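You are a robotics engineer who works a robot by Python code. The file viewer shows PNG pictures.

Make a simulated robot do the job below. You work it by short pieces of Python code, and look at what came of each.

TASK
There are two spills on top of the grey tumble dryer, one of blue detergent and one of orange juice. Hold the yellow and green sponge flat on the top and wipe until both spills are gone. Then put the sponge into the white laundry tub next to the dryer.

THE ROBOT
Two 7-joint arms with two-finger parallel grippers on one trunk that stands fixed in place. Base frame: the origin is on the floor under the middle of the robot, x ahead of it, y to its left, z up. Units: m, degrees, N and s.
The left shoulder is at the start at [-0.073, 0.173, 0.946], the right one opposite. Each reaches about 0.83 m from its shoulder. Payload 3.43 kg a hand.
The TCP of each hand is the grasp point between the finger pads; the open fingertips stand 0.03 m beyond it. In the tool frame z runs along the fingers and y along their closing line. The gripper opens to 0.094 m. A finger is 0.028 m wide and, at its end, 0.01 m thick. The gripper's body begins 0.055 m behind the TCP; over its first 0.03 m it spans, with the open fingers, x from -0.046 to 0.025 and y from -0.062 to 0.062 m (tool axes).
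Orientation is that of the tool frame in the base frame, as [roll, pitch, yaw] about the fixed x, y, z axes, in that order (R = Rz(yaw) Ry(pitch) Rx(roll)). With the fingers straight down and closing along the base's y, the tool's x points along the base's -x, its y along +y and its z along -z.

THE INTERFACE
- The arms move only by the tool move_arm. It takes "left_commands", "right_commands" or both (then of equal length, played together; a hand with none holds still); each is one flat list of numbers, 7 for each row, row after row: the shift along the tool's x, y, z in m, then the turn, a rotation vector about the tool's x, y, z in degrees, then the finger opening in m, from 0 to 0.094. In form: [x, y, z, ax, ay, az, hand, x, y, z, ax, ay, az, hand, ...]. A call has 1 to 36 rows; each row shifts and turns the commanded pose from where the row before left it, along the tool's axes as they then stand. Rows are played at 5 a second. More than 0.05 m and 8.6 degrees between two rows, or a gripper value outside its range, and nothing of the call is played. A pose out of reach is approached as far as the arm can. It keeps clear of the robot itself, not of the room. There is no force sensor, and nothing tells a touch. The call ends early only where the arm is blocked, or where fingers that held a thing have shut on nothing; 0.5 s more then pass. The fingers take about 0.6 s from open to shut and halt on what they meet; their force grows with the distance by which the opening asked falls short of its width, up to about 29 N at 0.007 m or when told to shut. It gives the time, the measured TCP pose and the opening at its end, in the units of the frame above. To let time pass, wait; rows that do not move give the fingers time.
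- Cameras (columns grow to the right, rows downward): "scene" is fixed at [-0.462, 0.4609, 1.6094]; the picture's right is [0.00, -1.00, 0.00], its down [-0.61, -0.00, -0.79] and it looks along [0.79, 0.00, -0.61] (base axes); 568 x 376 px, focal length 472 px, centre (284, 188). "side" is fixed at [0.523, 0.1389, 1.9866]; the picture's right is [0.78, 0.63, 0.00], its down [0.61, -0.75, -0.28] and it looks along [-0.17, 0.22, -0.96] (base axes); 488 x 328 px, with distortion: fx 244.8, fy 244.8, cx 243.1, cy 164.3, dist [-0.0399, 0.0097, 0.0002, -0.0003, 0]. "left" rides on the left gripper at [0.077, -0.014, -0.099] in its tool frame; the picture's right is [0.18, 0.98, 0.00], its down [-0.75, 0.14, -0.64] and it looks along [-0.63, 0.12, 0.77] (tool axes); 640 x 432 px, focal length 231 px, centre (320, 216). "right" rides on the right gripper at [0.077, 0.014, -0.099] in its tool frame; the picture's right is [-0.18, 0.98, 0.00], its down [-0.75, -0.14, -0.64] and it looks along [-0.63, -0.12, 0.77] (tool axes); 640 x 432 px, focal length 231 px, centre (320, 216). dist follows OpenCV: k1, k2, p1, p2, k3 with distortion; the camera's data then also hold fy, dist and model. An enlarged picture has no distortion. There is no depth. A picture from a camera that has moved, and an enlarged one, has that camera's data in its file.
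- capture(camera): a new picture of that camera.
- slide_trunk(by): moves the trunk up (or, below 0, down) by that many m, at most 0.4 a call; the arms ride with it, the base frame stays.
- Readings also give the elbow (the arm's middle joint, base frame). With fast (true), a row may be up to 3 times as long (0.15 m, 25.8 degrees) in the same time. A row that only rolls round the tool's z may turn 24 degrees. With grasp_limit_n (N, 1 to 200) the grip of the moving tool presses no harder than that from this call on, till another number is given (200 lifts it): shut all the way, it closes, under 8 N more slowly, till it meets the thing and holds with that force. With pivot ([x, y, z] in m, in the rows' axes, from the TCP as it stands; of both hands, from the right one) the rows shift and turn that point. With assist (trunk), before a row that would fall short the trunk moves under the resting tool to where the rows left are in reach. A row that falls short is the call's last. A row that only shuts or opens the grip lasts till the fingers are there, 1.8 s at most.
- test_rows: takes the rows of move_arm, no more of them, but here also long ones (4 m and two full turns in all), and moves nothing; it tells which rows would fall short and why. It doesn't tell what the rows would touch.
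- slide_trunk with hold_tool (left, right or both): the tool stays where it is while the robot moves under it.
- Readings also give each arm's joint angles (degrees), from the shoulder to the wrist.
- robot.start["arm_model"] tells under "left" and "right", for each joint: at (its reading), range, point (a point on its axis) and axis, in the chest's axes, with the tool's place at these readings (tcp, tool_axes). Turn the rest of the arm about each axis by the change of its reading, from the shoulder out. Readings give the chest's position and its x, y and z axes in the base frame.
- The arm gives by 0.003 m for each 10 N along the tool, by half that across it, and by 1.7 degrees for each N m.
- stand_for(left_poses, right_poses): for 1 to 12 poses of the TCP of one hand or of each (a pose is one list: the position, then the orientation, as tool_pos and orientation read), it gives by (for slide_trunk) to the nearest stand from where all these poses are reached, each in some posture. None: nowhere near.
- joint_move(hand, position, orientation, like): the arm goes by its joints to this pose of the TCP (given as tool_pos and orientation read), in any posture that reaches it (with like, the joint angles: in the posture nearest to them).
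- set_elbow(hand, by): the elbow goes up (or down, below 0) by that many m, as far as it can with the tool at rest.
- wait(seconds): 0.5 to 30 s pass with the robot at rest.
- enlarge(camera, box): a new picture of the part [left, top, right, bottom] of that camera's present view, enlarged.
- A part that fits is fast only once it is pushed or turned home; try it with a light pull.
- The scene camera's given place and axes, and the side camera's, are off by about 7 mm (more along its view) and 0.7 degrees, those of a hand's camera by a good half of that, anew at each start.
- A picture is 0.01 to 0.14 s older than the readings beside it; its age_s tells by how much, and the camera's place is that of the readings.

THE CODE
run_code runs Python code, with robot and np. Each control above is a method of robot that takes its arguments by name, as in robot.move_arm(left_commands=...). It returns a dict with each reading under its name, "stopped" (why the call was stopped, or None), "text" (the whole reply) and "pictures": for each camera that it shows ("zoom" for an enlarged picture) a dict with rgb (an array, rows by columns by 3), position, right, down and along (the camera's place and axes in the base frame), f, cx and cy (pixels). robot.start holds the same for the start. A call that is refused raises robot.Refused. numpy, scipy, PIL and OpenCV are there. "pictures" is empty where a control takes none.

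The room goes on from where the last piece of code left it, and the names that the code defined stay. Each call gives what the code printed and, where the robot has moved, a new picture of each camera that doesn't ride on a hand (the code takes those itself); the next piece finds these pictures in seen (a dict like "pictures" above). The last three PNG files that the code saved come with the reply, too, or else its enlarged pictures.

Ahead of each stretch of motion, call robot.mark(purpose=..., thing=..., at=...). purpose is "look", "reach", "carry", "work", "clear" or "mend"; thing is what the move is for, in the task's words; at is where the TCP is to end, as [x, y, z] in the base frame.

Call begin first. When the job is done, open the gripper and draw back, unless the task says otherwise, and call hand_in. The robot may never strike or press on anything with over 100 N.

Request:
begin()

```text
The code runs in /workdir/runs/start0.
time: 0.0
left_tool_pos: [0.0441, 0.5257, 1.0767]
left_orientation: [179.9, 0.0, -180.0]
left_width: 0.0939
left_joint angles: [47.3, -16.6, -17.9, 86.6, -4.0, 86.9, -67.8]
left_elbow: [-0.0654, 0.2473, 1.2618]
right_tool_pos: [0.2952, 0.0363, 1.1537]
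right_orientation: [180.0, 0.0, -180.0]
right_width: 0.0942
right_joint angles: [-45.9, 27.7, 9.9, 49.5, -26.3, 112.0, 45.3]
right_elbow: [0.0985, -0.1395, 1.2207]
trunk travel left (down, up): [-0.224, 0.111]
chest position: [-0.1036, 0.0014, 0.951]
chest axes: [[0.9846, 0.0004, -0.1748], [-0.0004, 1.0, 0.0], [0.1748, 0.0001, 0.9846]]
at 0 s; pictures: scene, side
```

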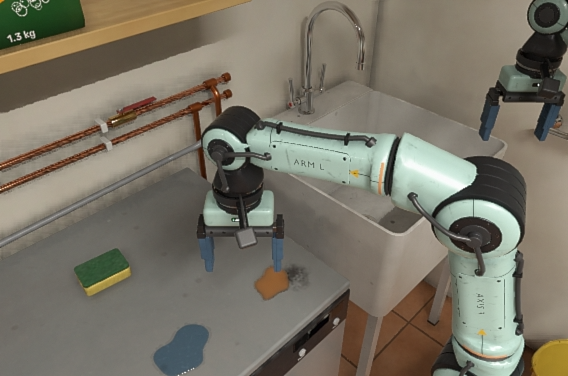

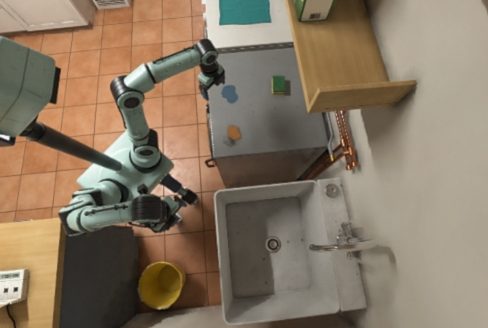

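```python
from PIL import Image
import cv2
print(robot.start.keys())
print(robot.start['text'])
print(robot.start['arm_model'])
for k,v in robot.start['pictures'].items():
    print(k,{a:b for a,b in v.items() if a!='rgb'})
def save(p,name,s=1):
    im=Image.fromarray(p['rgb'])
    if s!=1: im=im.resize((im.width*s,im.height*s),Image.LANCZOS)
    im.save(name)
save(robot.start['pictures']['scene'],'scene.png',2)
save(robot.start['pictures']['side'],'side.png',3)
L0=robot.capture(camera='left')['pictures']['left']
print({a:b for a,b in L0.items() if a!='rgb'})
save(L0,'left.png',2)
```

```text
dict_keys(['stopped', 'text', 'time', 'left_tool_pos', 'left_orientation', 'left_width', 'left_joint angles', 'left_elbow', 'right_tool_pos', 'right_orientation', 'right_width', 'right_joint angles', 'right_elbow', 'trunk travel left (down, up)', 'chest position', 'chest axes', 'pictures', 'arm_model'])
time: 0.0
left_tool_pos: [0.0441, 0.5257, 1.0767]
left_orientation: [179.9, 0.0, -180.0]
left_width: 0.0939
left_joint angles: [47.3, -16.6, -17.9, 86.6, -4.0, 86.9, -67.8]
left_elbow: [-0.0654, 0.2473, 1.2618]
right_tool_pos: [0.2952, 0.0363, 1.1537]
right_orientation: [180.0, 0.0, -180.0]
right_width: 0.0942
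right_joint angles: [-45.9, 27.7, 9.9, 49.5, -26.3, 112.0, 45.3]
right_elbow: [0.0985, -0.1395, 1.2207]
trunk travel left (down, up): [-0.224, 0.111]
chest position: [-0.1036, 0.0014, 0.951]
chest axes: [[0.9846, 0.0004, -0.1748], [-0.0004, 1.0, 0.0], [0.1748, 0.0001, 0.9846]]
{'left': {'at': [47.26, -16.63, -17.91, 86.57, -3.98, 86.92, -67.81], 'range': [[-129.0, 129.0], [-84.0, 118.0], [-147.0, 147.0], [2.0, 147.0], [-164.0, 164.0], [-115.0, 115.0], [-172.0, 172.0]], 'point': [[0.03, 0.1192, -0.1485], [0.03, 0.1734, 0.0], [0.0112, 0.1861, 0.094], [-0.0187, 0.2483, 0.3118], [0.0098, 0.339, 0.3476], [0.0869, 0.5262, 0.3502], [0.0991, 0.5262, 0.2813]], 'axis': [[0.0, 0.3429, 0.9394], [-0.7344, 0.6376, -0.2327], [0.1943, -0.1311, -0.9722], [-0.8988, 0.3732, -0.2299], [-0.3806, -0.9247, -0.013], [-0.9117, 0.3775, -0.1619], [-0.1748, -0.0001, 0.9846]], 'slides': [False, False, False, False, False, False, False], 'tcp': [0.1227, 0.5262, 0.1484], 'tool_axes': [[-0.9846, -0.0001, -0.1748], [-0.0001, 1.0, 0.0], [0.1748, 0.0001, -0.9846]]}, 'right': {'at': [-45.95, 27.65, 9.95, 49.49, -26.26, 111.99, 45.33], 'range': [[-129.0, 129.0], [-84.0, 118.0], [-147.0, 147.0], [2.0, 147.0], [-164.0, 164.0], [-115.0, 115.0], [-172.0, 172.0]], 'point': [[0.03, -0.1192, -0.1485], [0.03, -0.1734, 0.0], [0.0612, -0.1725, 0.0915], [0.1512, -0.1399, 0.299], [0.2036, -0.0967, 0.3745], [0.3203, 0.0367, 0.4723], [0.3325, 0.0368, 0.4034]], 'axis': [[0.0, 0.3429, -0.9394], [-0.7187, 0.6532, 0.2384], [0.3227, 0.0096, 0.9465], [-0.8143, 0.5125, 0.2725], [0.5765, 0.659, 0.4831], [-0.7002, 0.7032, -0.1238], [0.1748, 0.0007, -0.9846]], 'slides': [False, False, False, False, False, False, False], 'tcp': [0.3561, 0.0368, 0.2705], 'tool_axes': [[-0.9846, 0.0003, -0.1748], [0.0001, 1.0, 0.0007], [0.1748, 0.0007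, -0.9846]]}}
scene {'position': array([-0.462 ,  0.4609,  1.6094]), 'right': array([ 0.0016, -1.    ,  0.    ]), 'down': array([-0.6142, -0.001 , -0.7891]), 'along': array([ 0.7891,  0.0013, -0.6142]), 'f': 472.5, 'cx': 284.0, 'cy': 188.0, 'age_s': 0.101}
right {'position': array([0.2179, 0.052 , 1.2541]), 'right': array([0.1831, 0.9831, 0.0023]), 'down': array([ 0.754 , -0.1419,  0.6413]), 'along': array([ 0.6309, -0.1157, -0.7673]), 'f': 231.3, 'cx': 320.0, 'cy': 216.0, 'age_s': 0.107}
left {'position': array([-0.0347,  0.5113,  1.1748]), 'right': array([-0.1825,  0.9832, -0.    ]), 'down': array([0.7538, 0.1399, 0.6421]), 'along': array([ 0.6313,  0.1173, -0.7667]), 'f': 231.3, 'cx': 320.0, 'cy': 216.0, 'age_s': 0.109}
side {'position': array([0.523 , 0.1389, 1.9866]), 'right': array([0.7764, 0.6303, 0.    ]), 'down': array([ 0.6055, -0.7458, -0.2777]), 'along': array([-0.175 ,  0.2156, -0.9607]), 'f': 244.8, 'cx': 243.1, 'cy': 164.3, 'fy': 244.8, 'dist': array([-0.0399,  0.0097,  0.0002, -0.0003,  0.    ]), 'model': 'radial', 'age_s': 0.098}
{'position': array([-0.0347,  0.5113,  1.1748]), 'right': array([-0.1825,  0.9832, -0.    ]), 'down': array([0.7538, 0.1399, 0.6421]), 'along': array([ 0.6313,  0.1173, -0.7667]), 'f': 231.3, 'cx': 320.0, 'cy': 216.0, 'age_s': 0.109}
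at 0 s; pictures: scene.png, side.png, left.png
```

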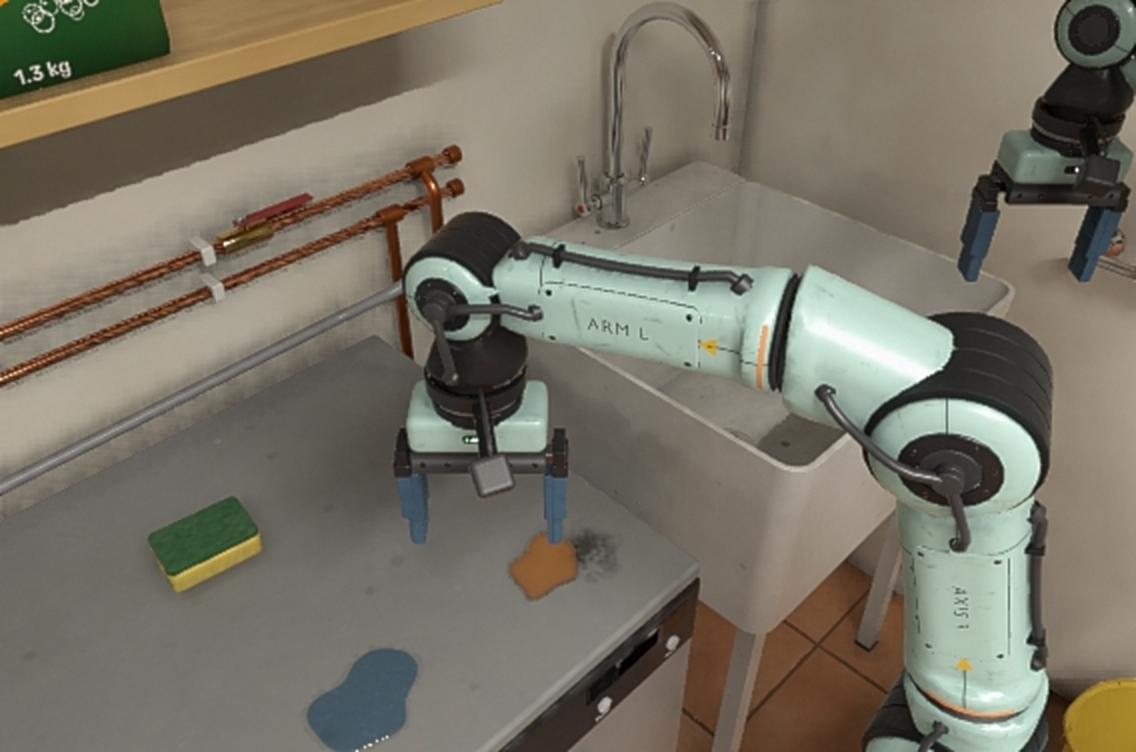

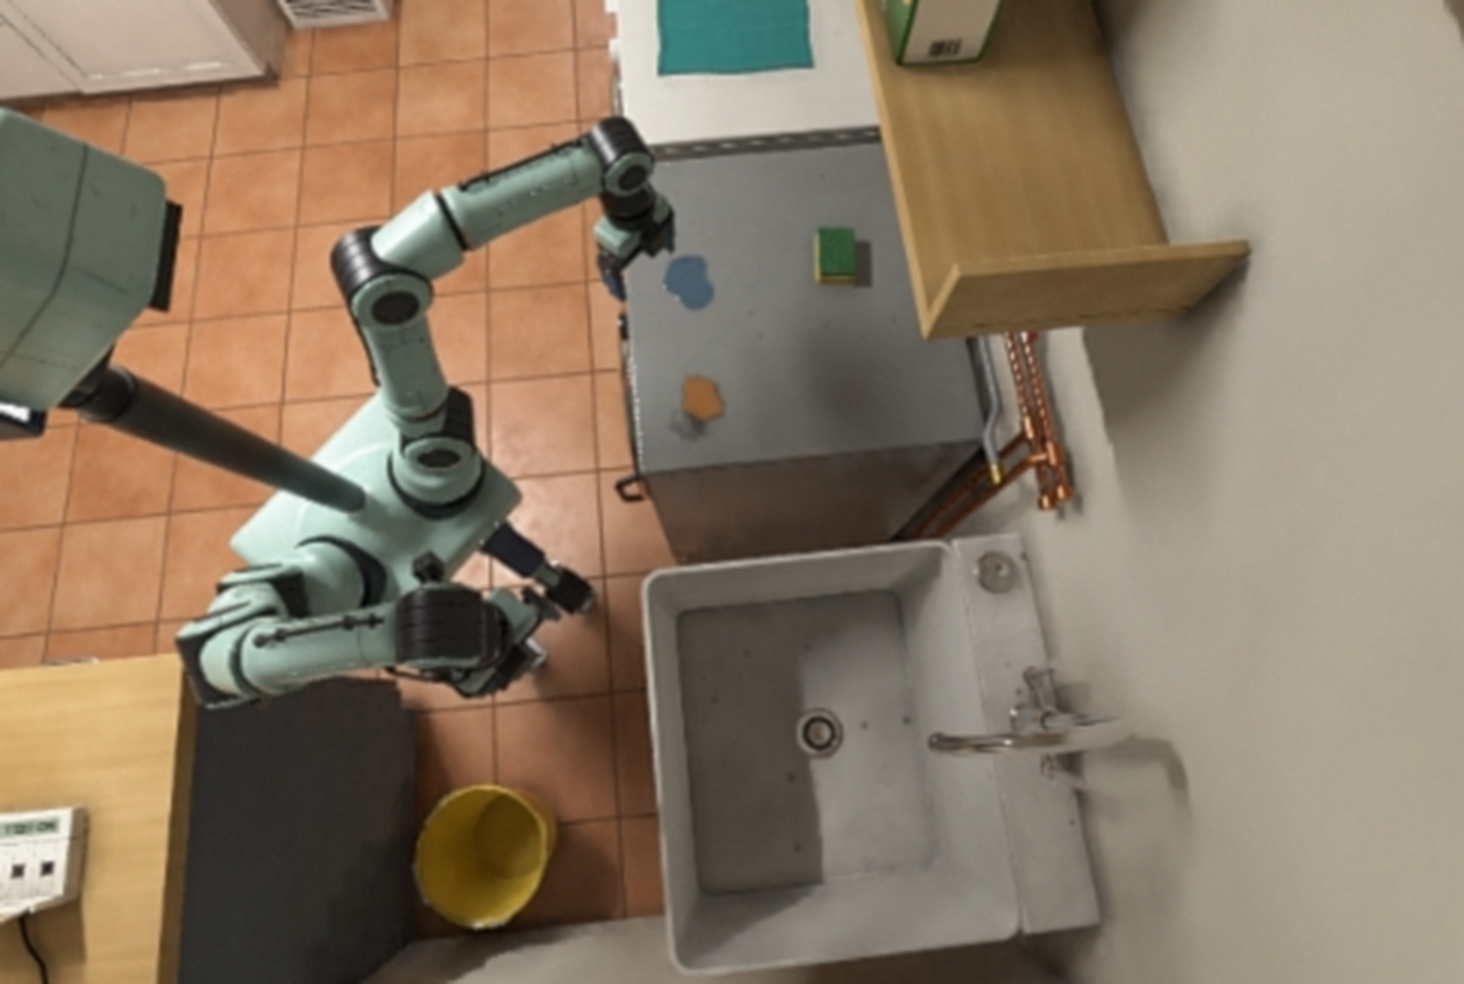

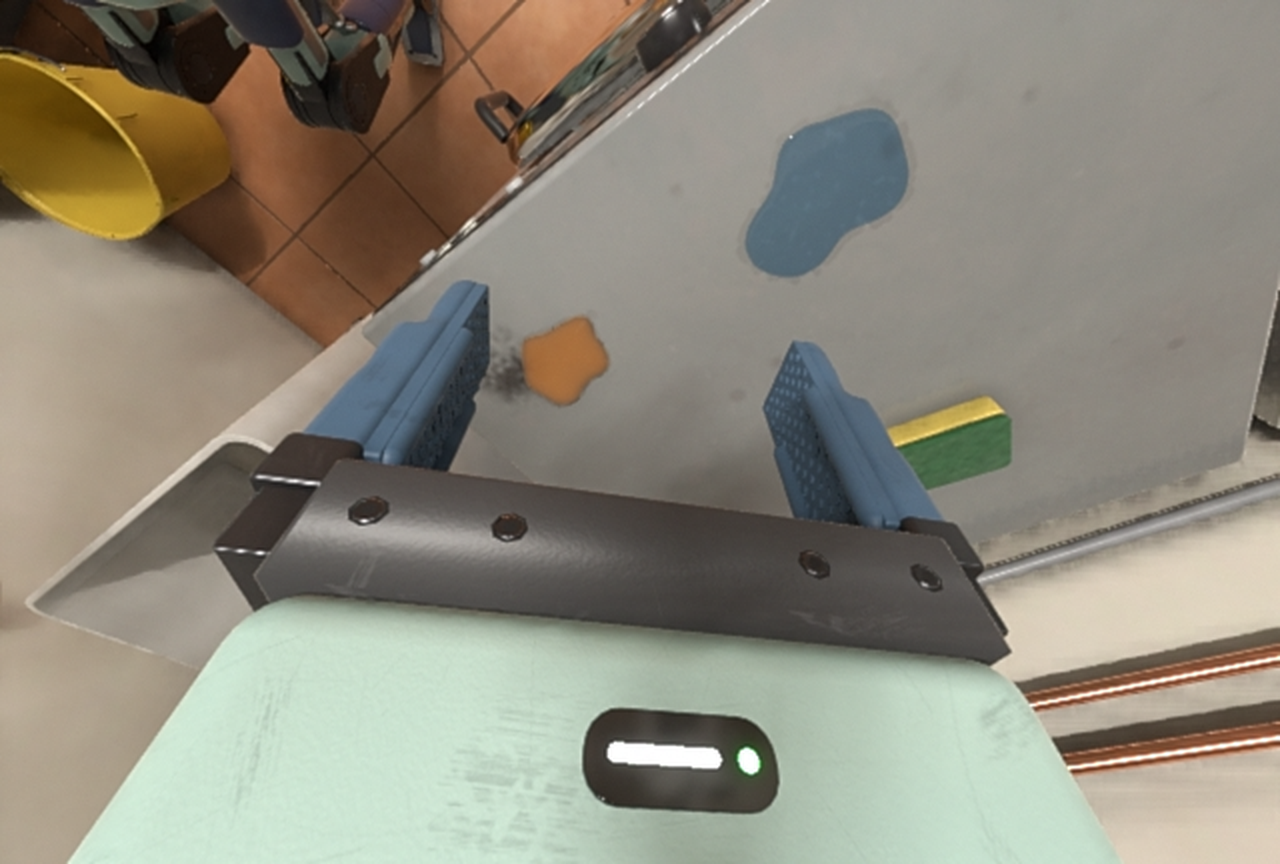

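```python
def enl(cam,box,name=None):
    r=robot.enlarge(camera=cam,box=box)
    p=r['pictures']['zoom']
    if name: save(p,name)
    return p
Zs=enl('scene',[55,230,155,310],'zs.png')
Zd=enl('side',[255,62,305,112],'zd.png')
Zl=enl('left',[420,175,530,265],'zl.png')
for z in (Zs,Zd,Zl): print(z['rgb'].shape,{a:b for a,b in z.items() if a!='rgb'})
```

```text
(376, 568, 3) {'position': array([-0.462 ,  0.4609,  1.6094]), 'right': array([ 0.0016, -1.    ,  0.    ]), 'down': array([-0.6142, -0.001 , -0.7891]), 'along': array([ 0.7891,  0.0013, -0.6142]), 'f': 2220.7, 'cx': 1125.3, 'cy': -197.4, 'age_s': 0.101}
(327, 488, 3) {'position': array([0.523 , 0.1389, 1.9866]), 'right': array([0.7764, 0.6303, 0.    ]), 'down': array([ 0.6055, -0.7458, -0.2777]), 'along': array([-0.175 ,  0.2156, -0.9607]), 'f': 1573.6, 'cx': 4.7, 'cy': 664.1, 'age_s': 0.098}
(432, 640, 3) {'position': array([-0.0347,  0.5113,  1.1748]), 'right': array([-0.1825,  0.9832, -0.    ]), 'down': array([0.7538, 0.1399, 0.6421]), 'along': array([ 0.6313,  0.1173, -0.7667]), 'f': 1110.5, 'cx': -424.0, 'cy': 196.8, 'age_s': 0.109}
at 0 s; pictures: zs.png, zd.png, zl.png
```

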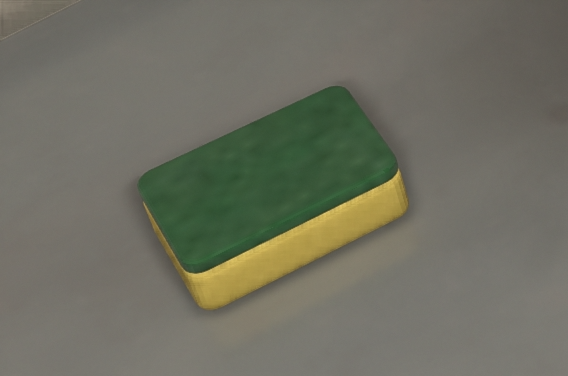

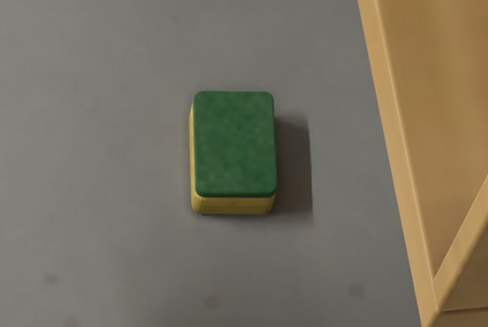

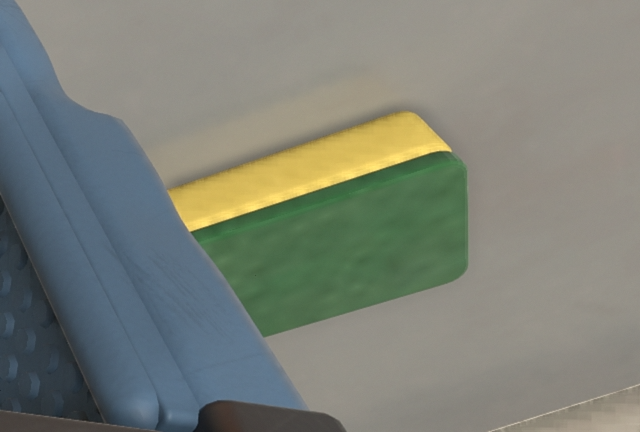

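```python
Ss=enl('scene',[135,245,335,376],'ss.png')
Sd=enl('side',[190,75,290,165],'sd.png')
Sl=enl('left',[215,40,475,215],'sl.png')
for z in (Ss,Sd,Sl): print(z['rgb'].shape,{a:b for a,b in z.items() if a in('f','cx','cy')})
save(Ss,'ss.png',2);save(Sd,'sd.png',2);save(Sl,'sl.png',2)
```

```text
(376, 568, 3) {'f': 1341.8, 'cx': 423.2, 'cy': -157.9}
(327, 488, 3) {'f': 884.3, 'cx': 255.2, 'cy': 325.0}
(432, 640, 3) {'f': 569.5, 'cx': 258.5, 'cy': 433.8}
at 0 s; pictures: ss.png, sd.png, sl.png
```

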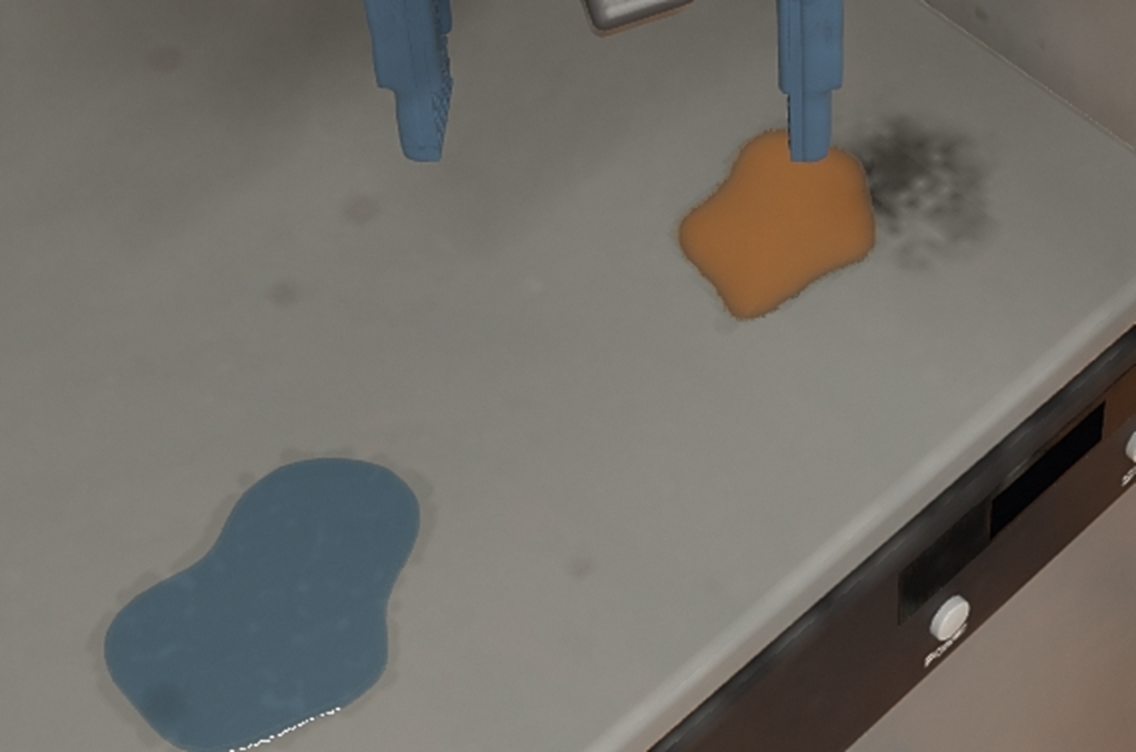

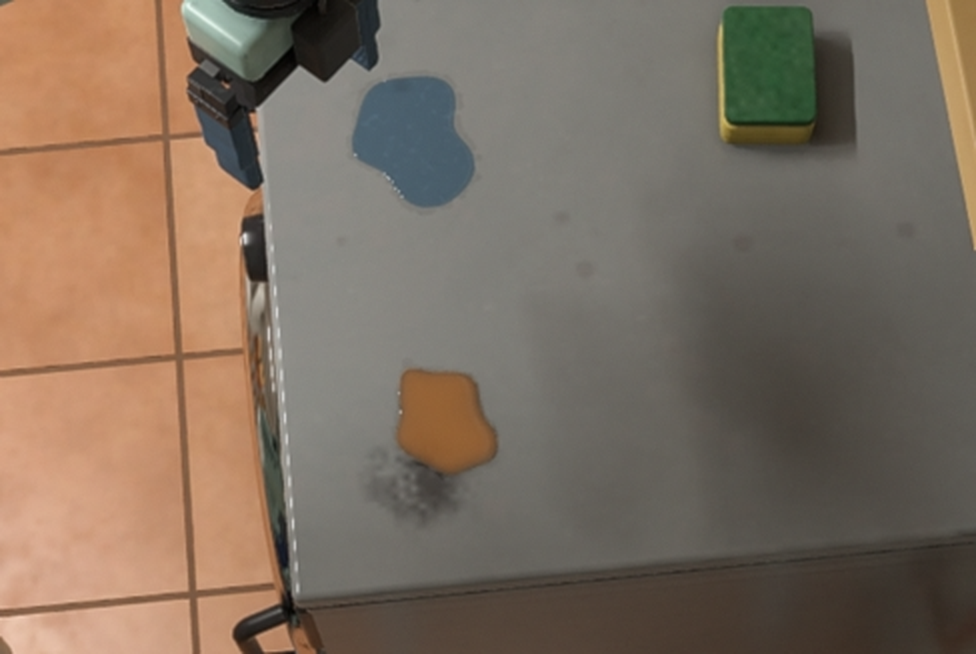

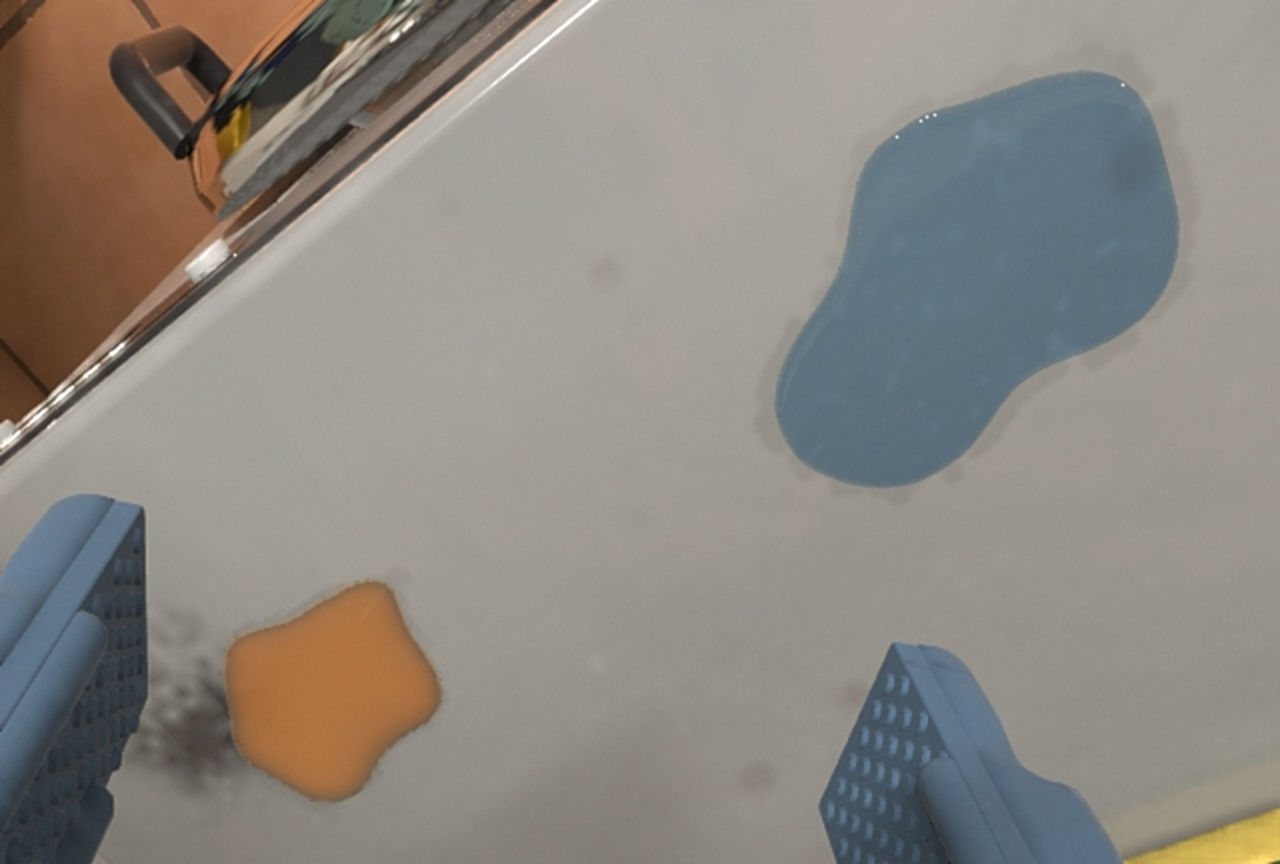

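```python
def ray(p,u,v):
    if 'dist' in p and p.get('dist') is not None:
        K=np.array([[p['f'],0,p['cx']],[0,p.get('fy',p['f']),p['cy']],[0,0,1]])
        x,y=cv2.undistortPoints(np.array([[[u,v]]],float),K,np.array(p['dist']))[0,0]
    else:
        x=(u-p['cx'])/p['f'];y=(v-p['cy'])/p['f']
    d=x*np.array(p['right'])+y*np.array(p['down'])+np.array(p['along'])
    return np.array(p['position']),d/np.linalg.norm(d)
def tri(obs):
    A=np.zeros((3,3));b=np.zeros(3);rs=[]
    for p,u,v in obs:
        o,d=ray(p,u,v);M=np.eye(3)-np.outer(d,d);A+=M;b+=M@o;rs.append((o,M))
    X=np.linalg.solve(A,b)
    return X,[round(float(np.linalg.norm(M@(X-o))),4) for o,M in rs]
def onz(p,u,v,z):
    o,d=ray(p,u,v);return o+d*(z-o[2])/d[2]
def proj(p,X):
    d=np.array(X)-p['position'];z=d@p['along'];x=d@p['right']/z;y=d@p['down']/z
    if p.get('dist') is not None:
        k1,k2,p1,p2,k3=p['dist'];r2=x*x+y*y;s=1+k1*r2+k2*r2*r2
        x,y=x*s+2*p1*x*y+p2*(r2+2*x*x),y*s+p1*(r2+2*y*y)+2*p2*x*y
    return np.array([p['cx']+p['f']*x,p['cy']+p['f']*y])
np.set_printoptions(precision=4,suppress=True)
pts={
'dotA':[(Ss,579/2,568/2),(Sd,341/2,240/2),(Sl,605/2,270/2)],
'dotB':[(Ss,360/2,209/2),(Sd,585/2,269/2),(Sl,756/2,776/2)],
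'white':[(Ss,535/2,286/2),(Sd,489/2,308/2),(Sl,599/2,661/2)],
'bluedot':[(Ss,163/2,704/2),(Sd,402/2,87/2),(Sl,1135/2,176/2)],
'or1':[(Ss,745/2,319/2),(Sd,405/2,371/2),(Sl,380/2,582/2)],
'or2':[(Ss,680/2,235/2),(Sd,471/2,376/2),(Sl,440/2,697/2)],
'sp_front_left':[(Zs,186,272),(Zd,194,91),(Zl,467,158)],
'sp_back_left':[(Zs,134,179),(Zd,273,92),(Zl,468,276)],
'sp_back_right':[(Zs,342,81),(Zd,277,193)],
'sp_front_right':[(Zs,403,165),(Zd,195,193)],
}
for k,o in pts.items():
    print(k,*tri(o))
    if len(o)==3:
        for i,j in((0,1),(0,2),(1,2)): print('    ',i,j,*tri([o[i],o[j]]))
```

```text
dotA [0.0329 0.5467 0.8665] [0.0031, 0.0037, 0.0059]
     0 1 [0.0363 0.5474 0.8676] [0.0011, 0.0011]
     0 2 [0.0233 0.5434 0.8864] [0.0007, 0.0007]
     1 2 [0.0306 0.5491 0.8566] [0.0035, 0.0035]
dotB [0.1809 0.6378 0.8599] [0.007, 0.0047, 0.01]
     0 1 [0.1842 0.6381 0.8674] [0.0012, 0.0012]
     0 2 [0.1536 0.6248 0.8943] [0.0071, 0.0071]
     1 2 [0.179  0.6415 0.8491] [0.0055, 0.0055]
white [0.1464 0.5724 0.8604] [0.0063, 0.0044, 0.0089]
     0 1 [0.1504 0.5724 0.8661] [0.0015, 0.0015]
     0 2 [0.1051 0.5607 0.9195] [0.0023, 0.0023]
     1 2 [0.1444 0.5758 0.8493] [0.0046, 0.0046]
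bluedot [-0.0119  0.6681  0.8647] [0.002, 0.0036, 0.0053]
     0 1 [-0.0103  0.6697  0.8666] [0.0011, 0.0011]
     0 2 [-0.0137  0.6649  0.8682] [0.0034, 0.0034]
     1 2 [-0.0142  0.6714  0.8565] [0.0039, 0.0039]
or1 [0.1315 0.4993 0.8612] [0.0066, 0.0037, 0.0083]
     0 1 [0.1358 0.4985 0.8665] [0.0016, 0.0016]
     0 2 [0.0992 0.4979 0.9096] [0.0033, 0.0033]
     1 2 [0.1293 0.5019 0.8504] [0.0035, 0.0035]
or2 [0.1694 0.5239 0.8601] [0.007, 0.0048, 0.0091]
     0 1 [0.1735 0.5235 0.8666] [0.0023, 0.0023]
     0 2 [0.1127 0.5176 0.9359] [0.002, 0.002]
     1 2 [0.1674 0.527  0.8497] [0.0048, 0.0048]
sp_front_left [0.1392 0.8512 0.888 ] [0.0055, 0.0062, 0.0089]
     0 1 [0.1401 0.8503 0.8967] [0.0021, 0.0021]
     0 2 [0.141  0.8501 0.8845] [0.0066, 0.0066]
     1 2 [0.1372 0.8579 0.8788] [0.0061, 0.0061]
sp_back_left [0.1896 0.8911 0.8874] [0.0066, 0.0063, 0.0097]
     0 1 [0.1904 0.8891 0.8976] [0.002, 0.002]
     0 2 [0.1928 0.8912 0.8826] [0.0076, 0.0076]
     1 2 [0.1876 0.8984 0.8777] [0.0062, 0.0062]
sp_back_right [0.248  0.8157 0.899 ] [0.002, 0.002]
sp_front_right [0.1977 0.7753 0.8985] [0.002, 0.002]
at 0 s; pictures: none, as the robot has not moved
```

```python
from scipy.spatial.transform import Rotation as Rot
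def Rm(o): return Rot.from_euler('xyz',o,degrees=True).as_matrix()
st=robot.start
def tipc(pos,ori,w):
    R=Rm(ori);out={}
    for sy in(-1,1):
        for sx in(-1,1):
            for t,n in((0,'in'),(0.01,'out')):
                out[(sx,sy,n)]=np.array(pos)+R@np.array([sx*0.014,sy*(w/2+t),0.03])
    return out
TL=tipc(st['left_tool_pos'],st['left_orientation'],0.094);TR=tipc(st['right_tool_pos'],st['right_orientation'],0.094)
def draw(p,Xs,name,s=2,col=(255,0,0)):
    im=cv2.resize(p['rgb'],None,fx=s,fy=s,interpolation=cv2.INTER_CUBIC)
    for X in Xs:
        u=proj(p,X)*s
        cv2.circle(im,(int(round(u[0])),int(round(u[1]))),3,col,-1)
    Image.fromarray(im).save(name)
Fs=enl('scene',[190,215,295,285]);draw(Fs,TL.values(),'a.png')
Fr=enl('scene',[470,85,568,150]);draw(Fr,TR.values(),'b.png')
Fl=enl('left',[170,110,470,290]);draw(Fl,TL.values(),'c.png')
```

```text
at 0 s; pictures: a.png, b.png, c.png
```

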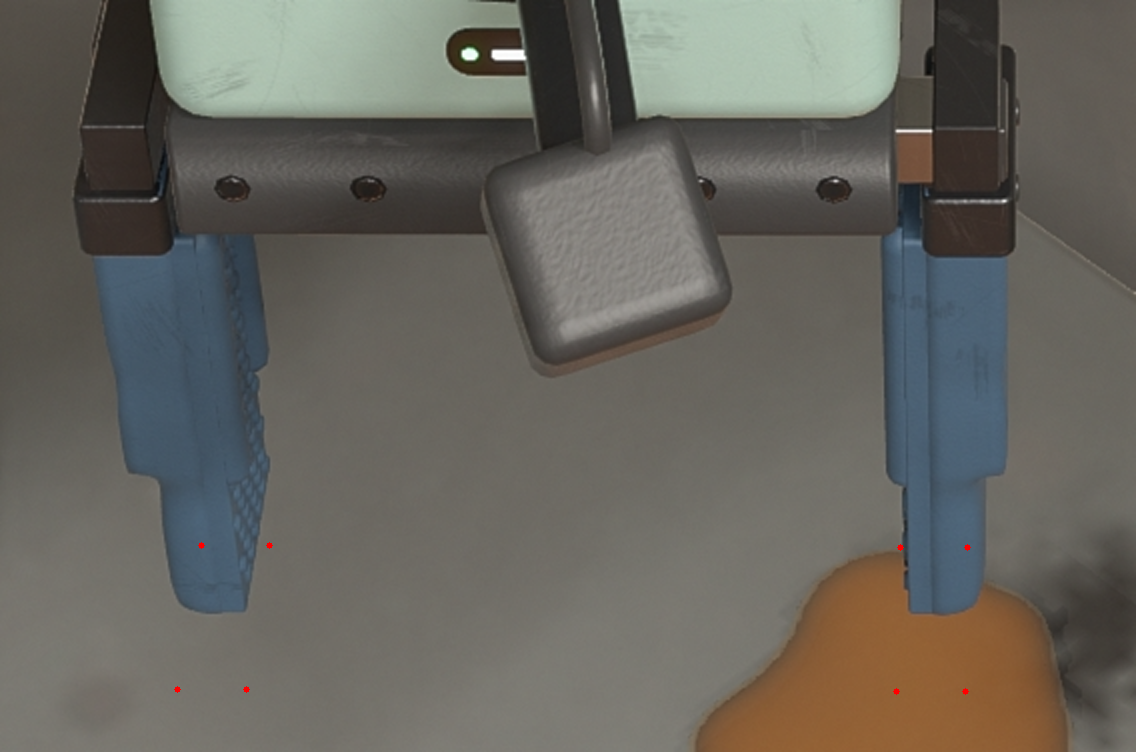

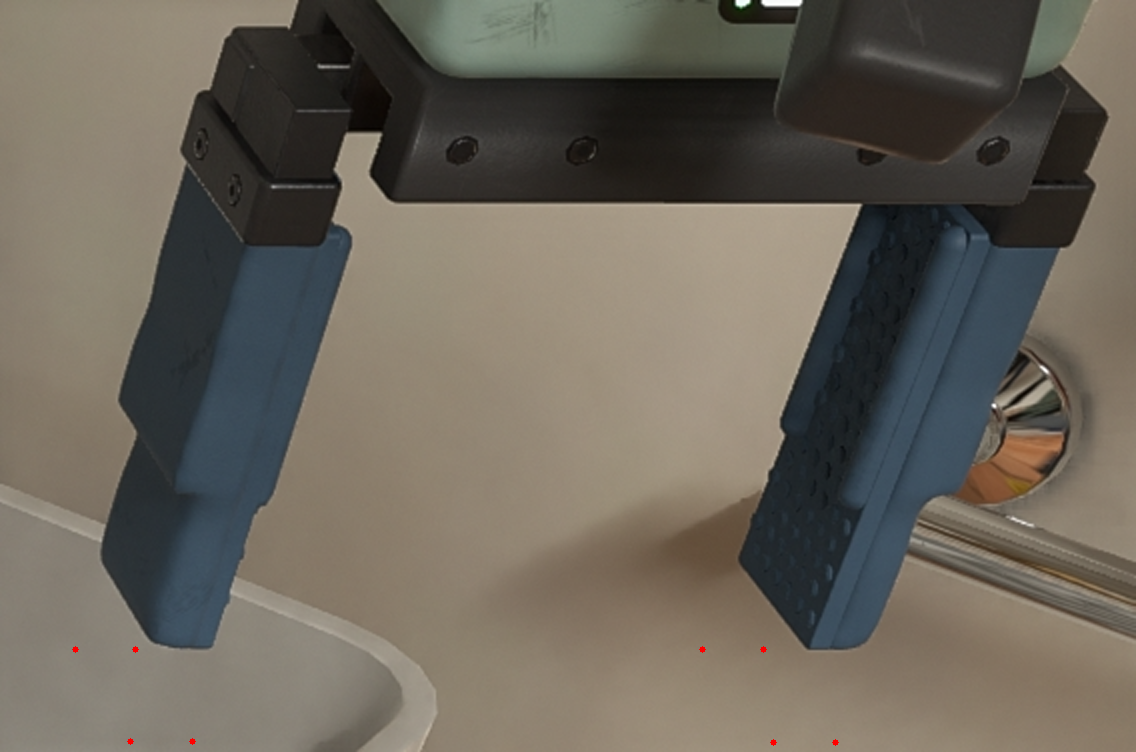

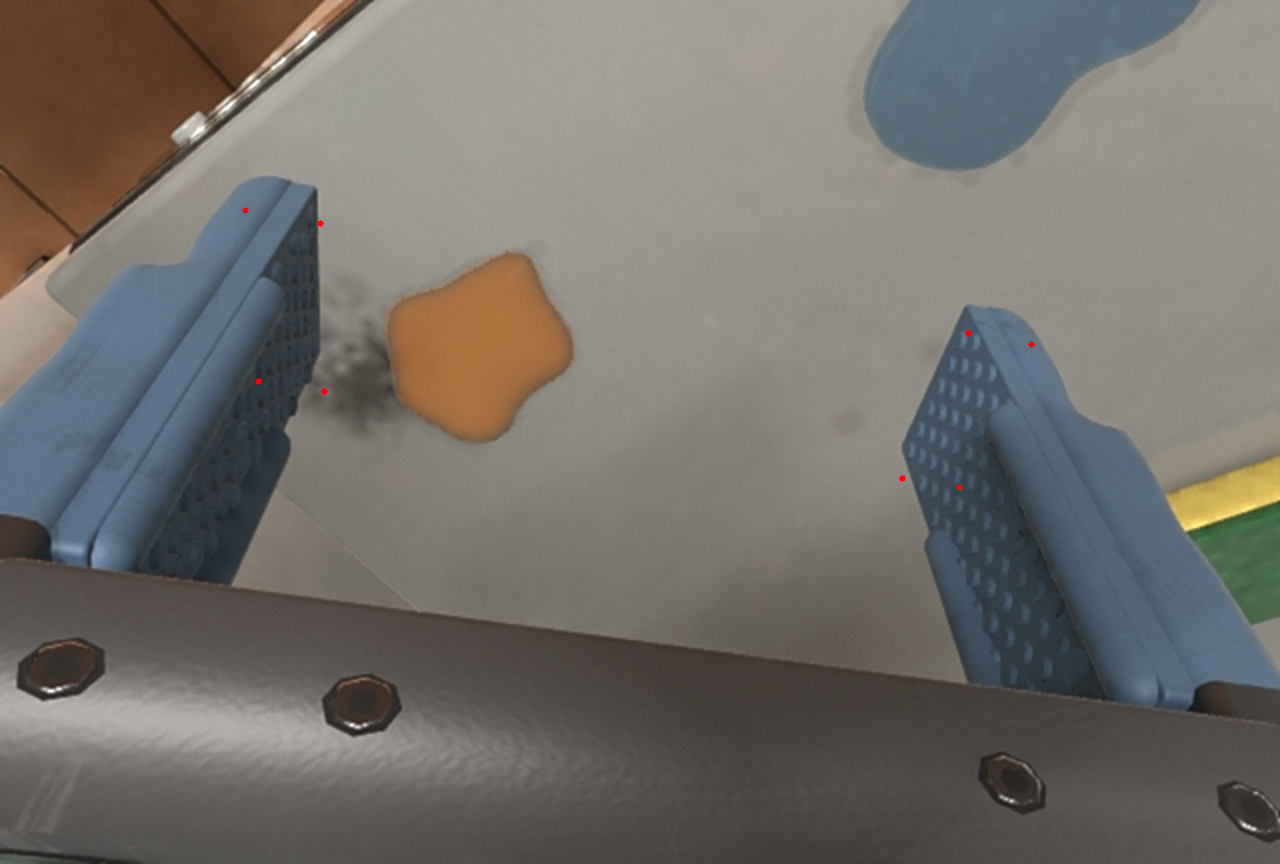

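```python
Fd=enl('side',[185,60,245,105]);draw(Fd,TL.values(),'a.png')
Fd2=enl('side',[140,188,205,238]);draw(Fd2,TR.values(),'b.png')
R0=robot.capture(camera='right')['pictures']['right'];draw(R0,TR.values(),'c.png')
```

```text
at 0 s; pictures: a.png, b.png, c.png
```

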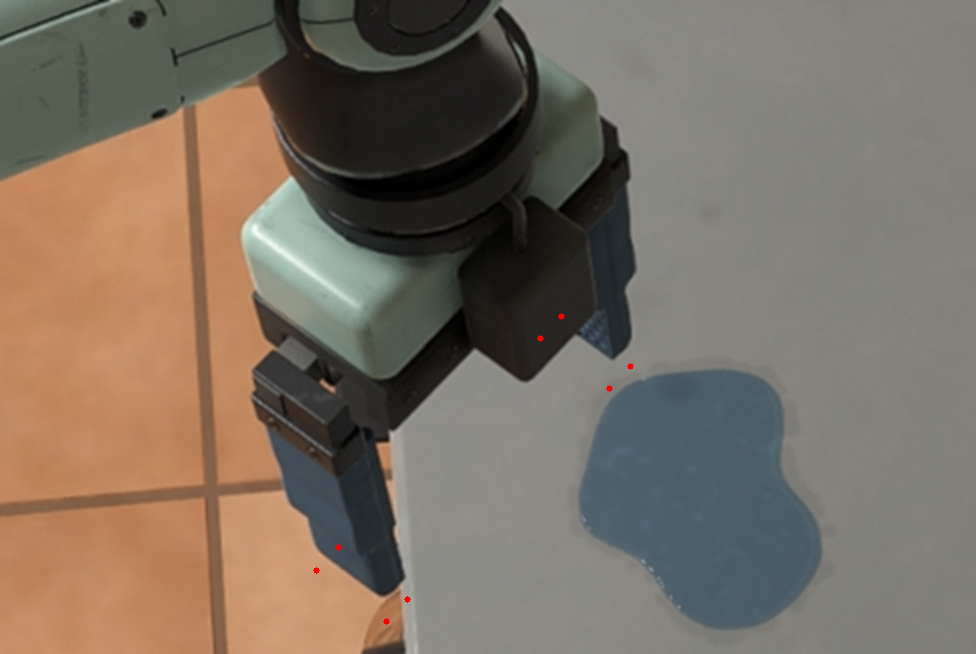

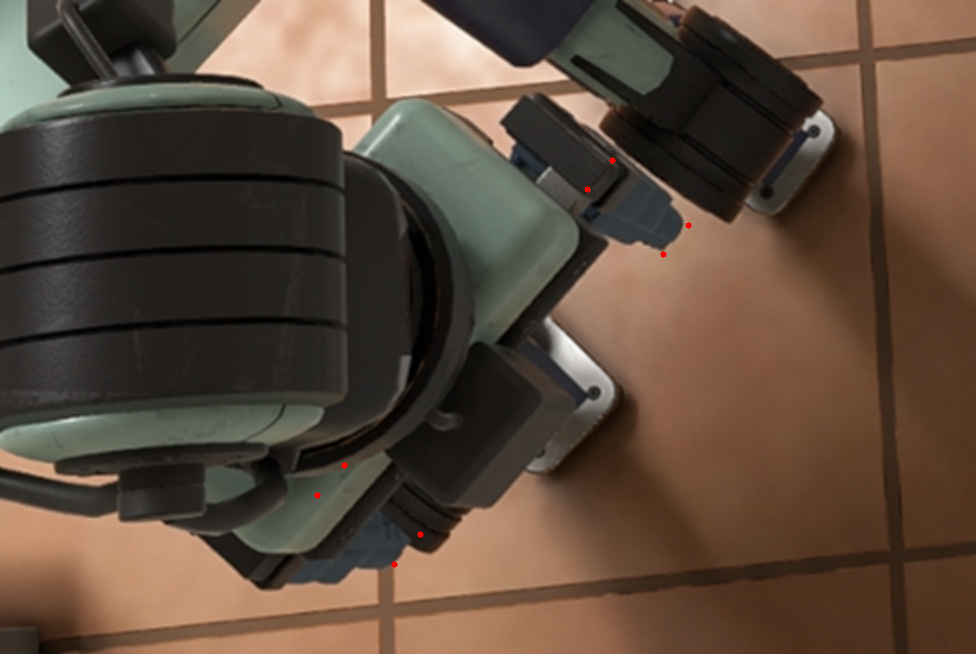

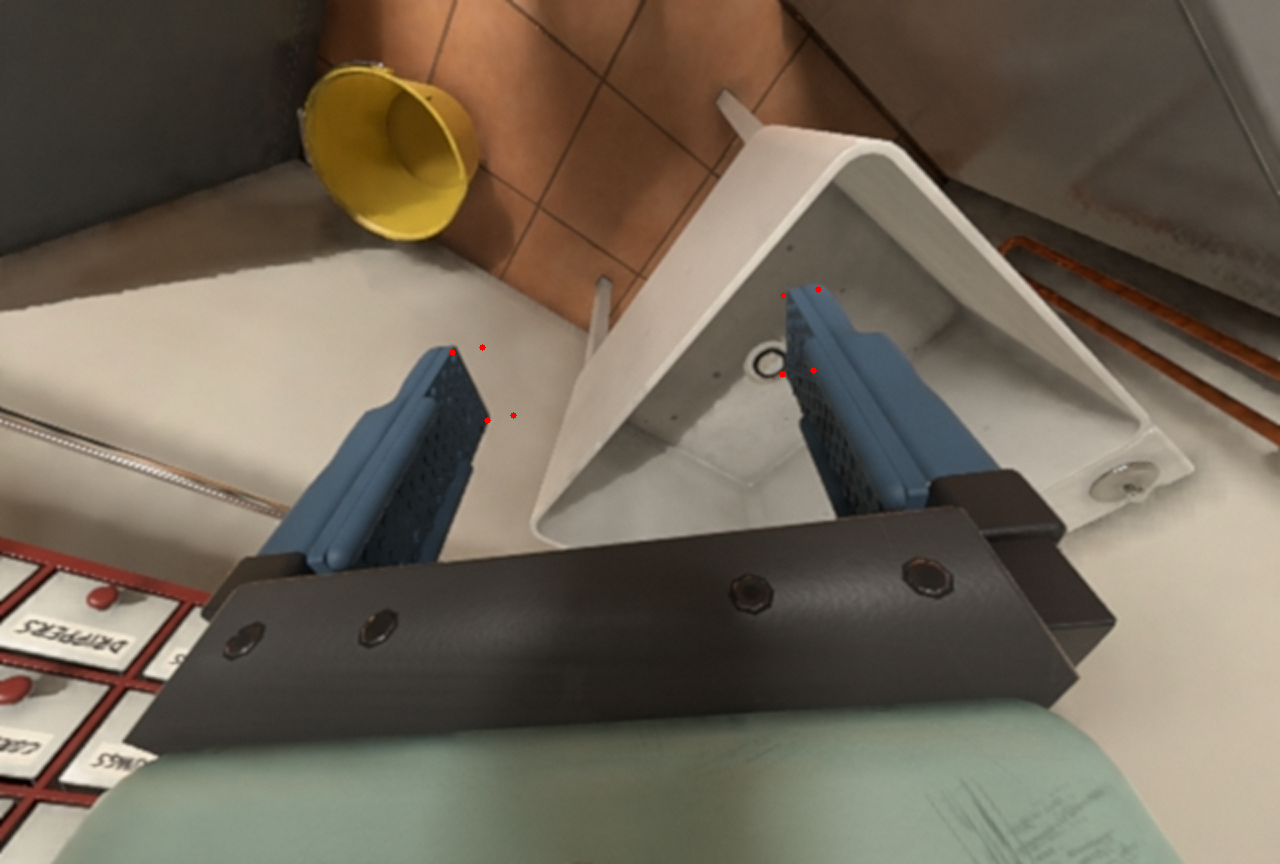

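```python
from scipy.optimize import least_squares
for p,n in((Zs,'scene'),(Ss,'scene'),(Fs,'scene'),(Fr,'scene'),(Zd,'side'),(Sd,'side'),(Fd,'side'),(Fd2,'side'),(Zl,'left'),(Sl,'left'),(Fl,'left'),(L0,'left'),(R0,'right')): p['cam']=n
S0=st['pictures']['scene'];D0=st['pictures']['side'];S0['cam']='scene';D0['cam']='side'
cams=['scene','side','left','right']
def corr(p,c):
    # c: 6 values in camera axes (shift, rotvec)
    A=np.array([p['right'],p['down'],p['along']]).T
    U,_,Vt=np.linalg.svd(A);A=U@Vt
    q=dict(p);q['position']=np.array(p['position'])+A@c[:3]
    B=A@Rot.from_rotvec(c[3:]).as_matrix()
    q['right'],q['down'],q['along']=B.T
    return q
known=[ # picture,u,v,X
(Fs,246/2,610/2,TL[(1,1,'in')]),(Fs,909/2,612/2,TL[(1,-1,'in')]),(Fs,269/2,466/2,TL[(-1,1,'in')]),
(Fr,213/2,647/2,TR[(1,1,'in')]),(Fr,809/2,649/2,TR[(1,-1,'in')]),(Fr,738/2,560/2,TR[(-1,-1,'in')]),
(Fl,317/2,187/2,TL[(1,-1,'in')]),(Fl,320/2,356/2,TL[(-1,-1,'in')]),(Fl,968/2,305/2,TL[(1,1,'in')]),(Fl,902/2,447/2,TL[(-1,1,'in')]),
(Fd,613/2,360/2,TL[(-1,1,'in')]),(Fd,405/2,577/2,TL[(-1,-1,'in')]),
(Fd2,663/2,251/2,TR[(-1,1,'in')]),
(R0,456/2,346/2,TR[(1,-1,'in')]),(R0,490/2,417/2,TR[(-1,-1,'in')]),(R0,787/2,290/2,TR[(1,1,'in')]),(R0,786/2,372/2,TR[(-1,1,'in')]),
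]
groups={k:'top' for k in('dotA','dotB','white','bluedot','or1','or2')}
groups.update({k:'sp' for k in pts if k.startswith('sp_')})
pts['dotC']=[(Ss,285/2,293/2),(Sd,562/2,217/2)];groups['dotC']='top'
pts['dotD']=[(Ss,163/2,58/2),(Sd,742/2,243/2)];groups['dotD']='top'
pts['drain']=[(D0,820/3,733/3),(R0,769/2,362/2)]
pts['tubdot1']=[(D0,747/3,653/3),(R0,790/2,247/2)]
pts['tubdot2']=[(D0,791/3,777/3),(R0,716/2,374/2)]
def bundle(verbose=True):
    names=list(pts)
    X0=np.array([tri(pts[k])[0] for k in names])
    def res(x):
        C={n:x[6*i:6*i+6] for i,n in enumerate(cams)}
        zs={'top':x[24],'sp':x[25],'floor':0}
        X=x[26:].reshape(-1,3);r=[]
        for n in cams:
            s=1 if n in('scene','side') else 0.6
            r+=list(C[n][:3]/(np.array([.005,.005,.008])*s))+list(C[n][3:]/(np.radians(.5)*s))
        cache={}
        def cp(p):
            if id(p) not in cache: cache[id(p)]=corr(p,C[p['cam']])
            return cache[id(p)]
        def e(p,u,v,Xw,sig):
            q=cp(p);d=np.linalg.norm(Xw-q['position'])
            return (proj(q,Xw)-[u,v])/np.hypot(0.7,sig*q['f']/d)
        for p,u,v,Xw in known: r+=list(e(p,u,v,Xw,0.0007))
        for k,Xw in zip(names,X):
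            for p,u,v in pts[k]: r+=list(e(p,u,v,Xw,0.001))
            if k in groups: r.append((Xw[2]-zs[groups[k]])/0.0003)
        return np.array(r)
    x0=np.r_[np.zeros(24),0.86,0.89,X0.ravel()]
    s=least_squares(res,x0,x_scale=0.01,loss='soft_l1',f_scale=2)
    cov=np.linalg.inv(s.jac.T@s.jac);sd=np.sqrt(np.diag(cov))
    C={n:s.x[6*i:6*i+6] for i,n in enumerate(cams)}
    P=dict(zip(names,s.x[26:].reshape(-1,3)))
    if verbose:
        for n in cams: print(n,C[n][:3],np.degrees(C[n][3:]))
        print('z',s.x[24:26],sd[24:26],'cost',s.cost,len(s.fun)-len(s.x),np.abs(s.fun).max())
        for k in names: print(k,P[k])
    return C,P,s.x[24:26]
C,P,zz=bundle()
```

```text
scene [0.0003 0.0072 0.0067] [-0.4122 -0.1012  0.0871]
side [-0.0006 -0.0012  0.011 ] [-0.2986 -0.1     0.1732]
left [-0.      0.0048  0.0002] [ 0.0453  0.1672 -0.336 ]
right [ 0.003  -0.0017  0.013 ] [-0.0445  0.0277 -0.0449]
z [0.849  0.8797] [0.0015 0.0016] cost 20.522536723816458 75 2.6980222816776416
dotA [0.0346 0.548  0.8491]
dotB [0.1823 0.6389 0.849 ]
white [0.148  0.5731 0.849 ]
bluedot [-0.0115  0.6717  0.849 ]
or1 [0.1335 0.4992 0.849 ]
or2 [0.1712 0.524  0.849 ]
sp_front_left [0.139  0.852  0.8797]
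sp_back_left [0.1889 0.8912 0.8797]
sp_back_right [0.2472 0.8179 0.8797]
sp_front_right [0.1966 0.7772 0.8797]
dotC [0.1445 0.6606 0.8491]
dotD [0.2569 0.7255 0.8491]
drain [0.6858 0.1998 0.5435]
tubdot1 [0.4883 0.2291 0.5521]
tubdot2 [0.6904 0.1057 0.5485]
at 0 s; pictures: none, as the robot has not moved
```

```python
ZT=0.8495
def cc(p): return corr(p,C[p['cam']])
def projN(p,X):
    d=X-p['position'];z=d@p['along'];x=d@p['right']/z;y=d@p['down']/z
    if p.get('dist') is not None:
        k1,k2,p1,p2,k3=p['dist'];r2=x*x+y*y;s=1+k1*r2+k2*r2*r2
        x,y=x*s+2*p1*x*y+p2*(r2+2*x*x),y*s+p1*(r2+2*y*y)+2*p2*x*y
    return p['cx']+p['f']*x,p['cy']+p['f']*y
print('dryer corner front right',onz(cc(Sd),299/2,602/2,ZT),onz(cc(S0),699/2,568/2,ZT),onz(cc(Fl),46/2,290/2,ZT))
print('front edge',onz(cc(Sd),258/2,110/2,ZT),onz(cc(Sl),600/2,0,ZT))
print('back right',onz(cc(S0),377/2,336/2,ZT),onz(cc(D0),985/3,438/3,ZT))
print('back left',onz(cc(L0),1243/2,458/2,ZT),'left edge',onz(cc(D0),660/3,162/3,ZT))
def contour(p,mask):
    m=cv2.morphologyEx(mask.astype(np.uint8),cv2.MORPH_OPEN,np.ones((3,3)))
    cs,_=cv2.findContours(m,cv2.RETR_EXTERNAL,cv2.CHAIN_APPROX_NONE);return cs
im=Sd['rgb'].astype(int)
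def cont_at(p,mask,u,v):
    for c in contour(p,mask):
        if cv2.pointPolygonTest(c,(u,v),False)>0:
            q=cc(p);return np.array([onz(q,a+.5,b+.5,ZT) for a,b in c[:,0]])
BL=cont_at(Sd,im[...,2]-im[...,0]>18,207,70);OR=cont_at(Sd,im[...,0]-im[...,2]>40,222,210)
print('blue',BL.mean(0),'orange',OR.mean(0))
print('tub near-left rim corner',tri([(cc(S0),795/2,470/2),(cc(D0),647/3,578/3),(cc(R0),873/2,141/2)]))
print('tub near-right rim corner',tri([(cc(S0),1012/2,293/2),(cc(D0),675/3,968/3),(cc(R0),532/2,527/2)]))
for n,u,v in(('tub back left',950,541),('tub back right',1020,930)): print(n,onz(cc(D0),u/3,v/3,0.86))
# shelf front edge: intersect two planes
def plane(p,a,b):
    o,d1=ray(p,*a);_,d2=ray(p,*b);n=np.cross(d1,d2);n/=np.linalg.norm(n);return n,n@o
n1,d1=plane(cc(S0),(0,147/2),(500/2,2/2))
for u,v in((927,337),(857,0)):
    o,d=ray(cc(D0),u/3,v/3);print('shelf',o+d*(d1-n1@o)/(n1@d))
```

```text
dryer corner front right [0.1863 0.3258 0.8495] [0.173  0.3303 0.8495] [0.1812 0.3295 0.8495]
front edge [-0.0812  0.5902  0.8495] [-0.0197  0.533   0.8495]
back right [0.576  0.7231 0.8495] [0.5841 0.7239 0.8495]
back left [0.16   1.1426 0.8495] left edge [-0.1815  0.8022  0.8495]
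blue [0.0221 0.6436 0.8495] orange [0.1772 0.4876 0.8495]
tub near-left rim corner (array([0.3066, 0.206 , 0.8588]), [0.003, 0.0044, 0.0016])
tub near-right rim corner (array([ 0.6849, -0.179 ,  0.8483]), [0.0032, 0.0041, 0.002])
tub back left [0.6351 0.5413 0.86  ]
tub back right [1.0213 0.1518 0.86  ]
shelf [0.4538 0.5316 1.3237]
shelf [0.1438 0.8414 1.325 ]
at 0 s; pictures: none, as the robot has not moved
```

```python
cs=np.array([P[k] for k in('sp_front_left','sp_back_left','sp_back_right','sp_front_right')])
SC=cs.mean(0);sh=(cs[1]-cs[0]+cs[2]-cs[3])/2;lo=(cs[0]-cs[3]+cs[1]-cs[2])/2
print(SC,np.linalg.norm(sh),np.degrees(np.arctan2(sh[1],sh[0])),np.linalg.norm(lo),np.degrees(np.arctan2(lo[1],lo[0])))
def Rdown(closing,tilt=0):
    # closing: heading of tool y; tilt about tool y
    return Rot.from_euler('z',closing-90,degrees=True).as_matrix()@np.diag([-1,1,-1.])@Rot.from_euler('y',tilt,degrees=True).as_matrix()
def eul(R): return list(map(float,Rot.from_matrix(R).as_euler('xyz',degrees=True)))
def pose(p,R): return list(map(float,p))+eul(R)
for cl in(38.3,218.3):
  for t in(0,10,20,30,45,-10,-20,-30,-45):
    R=Rdown(cl,t)
    r=robot.stand_for(left_poses=[pose([SC[0],SC[1],0.888],R)])
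    print(cl,t,R[:,2],r['text'])
```

```text
[0.1929 0.8346 0.8797] 0.06418809770250199 38.489144181974034 0.09397905018294044 128.0188292851537
38.3 0 [ 0.  0. -1.] by: None
38.3 10 [-0.1076  0.1363 -0.9848] by: None
38.3 20 [-0.212   0.2684 -0.9397] by: None
38.3 30 [-0.3099  0.3924 -0.866 ] by: None
38.3 45 [-0.4382  0.5549 -0.7071] by: None
38.3 -10 [ 0.1076 -0.1363 -0.9848] by: None
38.3 -20 [ 0.212  -0.2684 -0.9397] by: None
38.3 -30 [ 0.3099 -0.3924 -0.866 ] by: None
38.3 -45 [ 0.4382 -0.5549 -0.7071] by: None
218.3 0 [ 0.  0. -1.] by: None
218.3 10 [ 0.1076 -0.1363 -0.9848] by: None
218.3 20 [ 0.212  -0.2684 -0.9397] by: None
218.3 30 [ 0.3099 -0.3924 -0.866 ] by: None
218.3 45 [ 0.4382 -0.5549 -0.7071] by: None
218.3 -10 [-0.1076  0.1363 -0.9848] by: None
218.3 -20 [-0.212   0.2684 -0.9397] by: None
218.3 -30 [-0.3099  0.3924 -0.866 ] by: None
218.3 -45 [-0.4382  0.5549 -0.7071] by: None
at 0 s; pictures: scene, side
```

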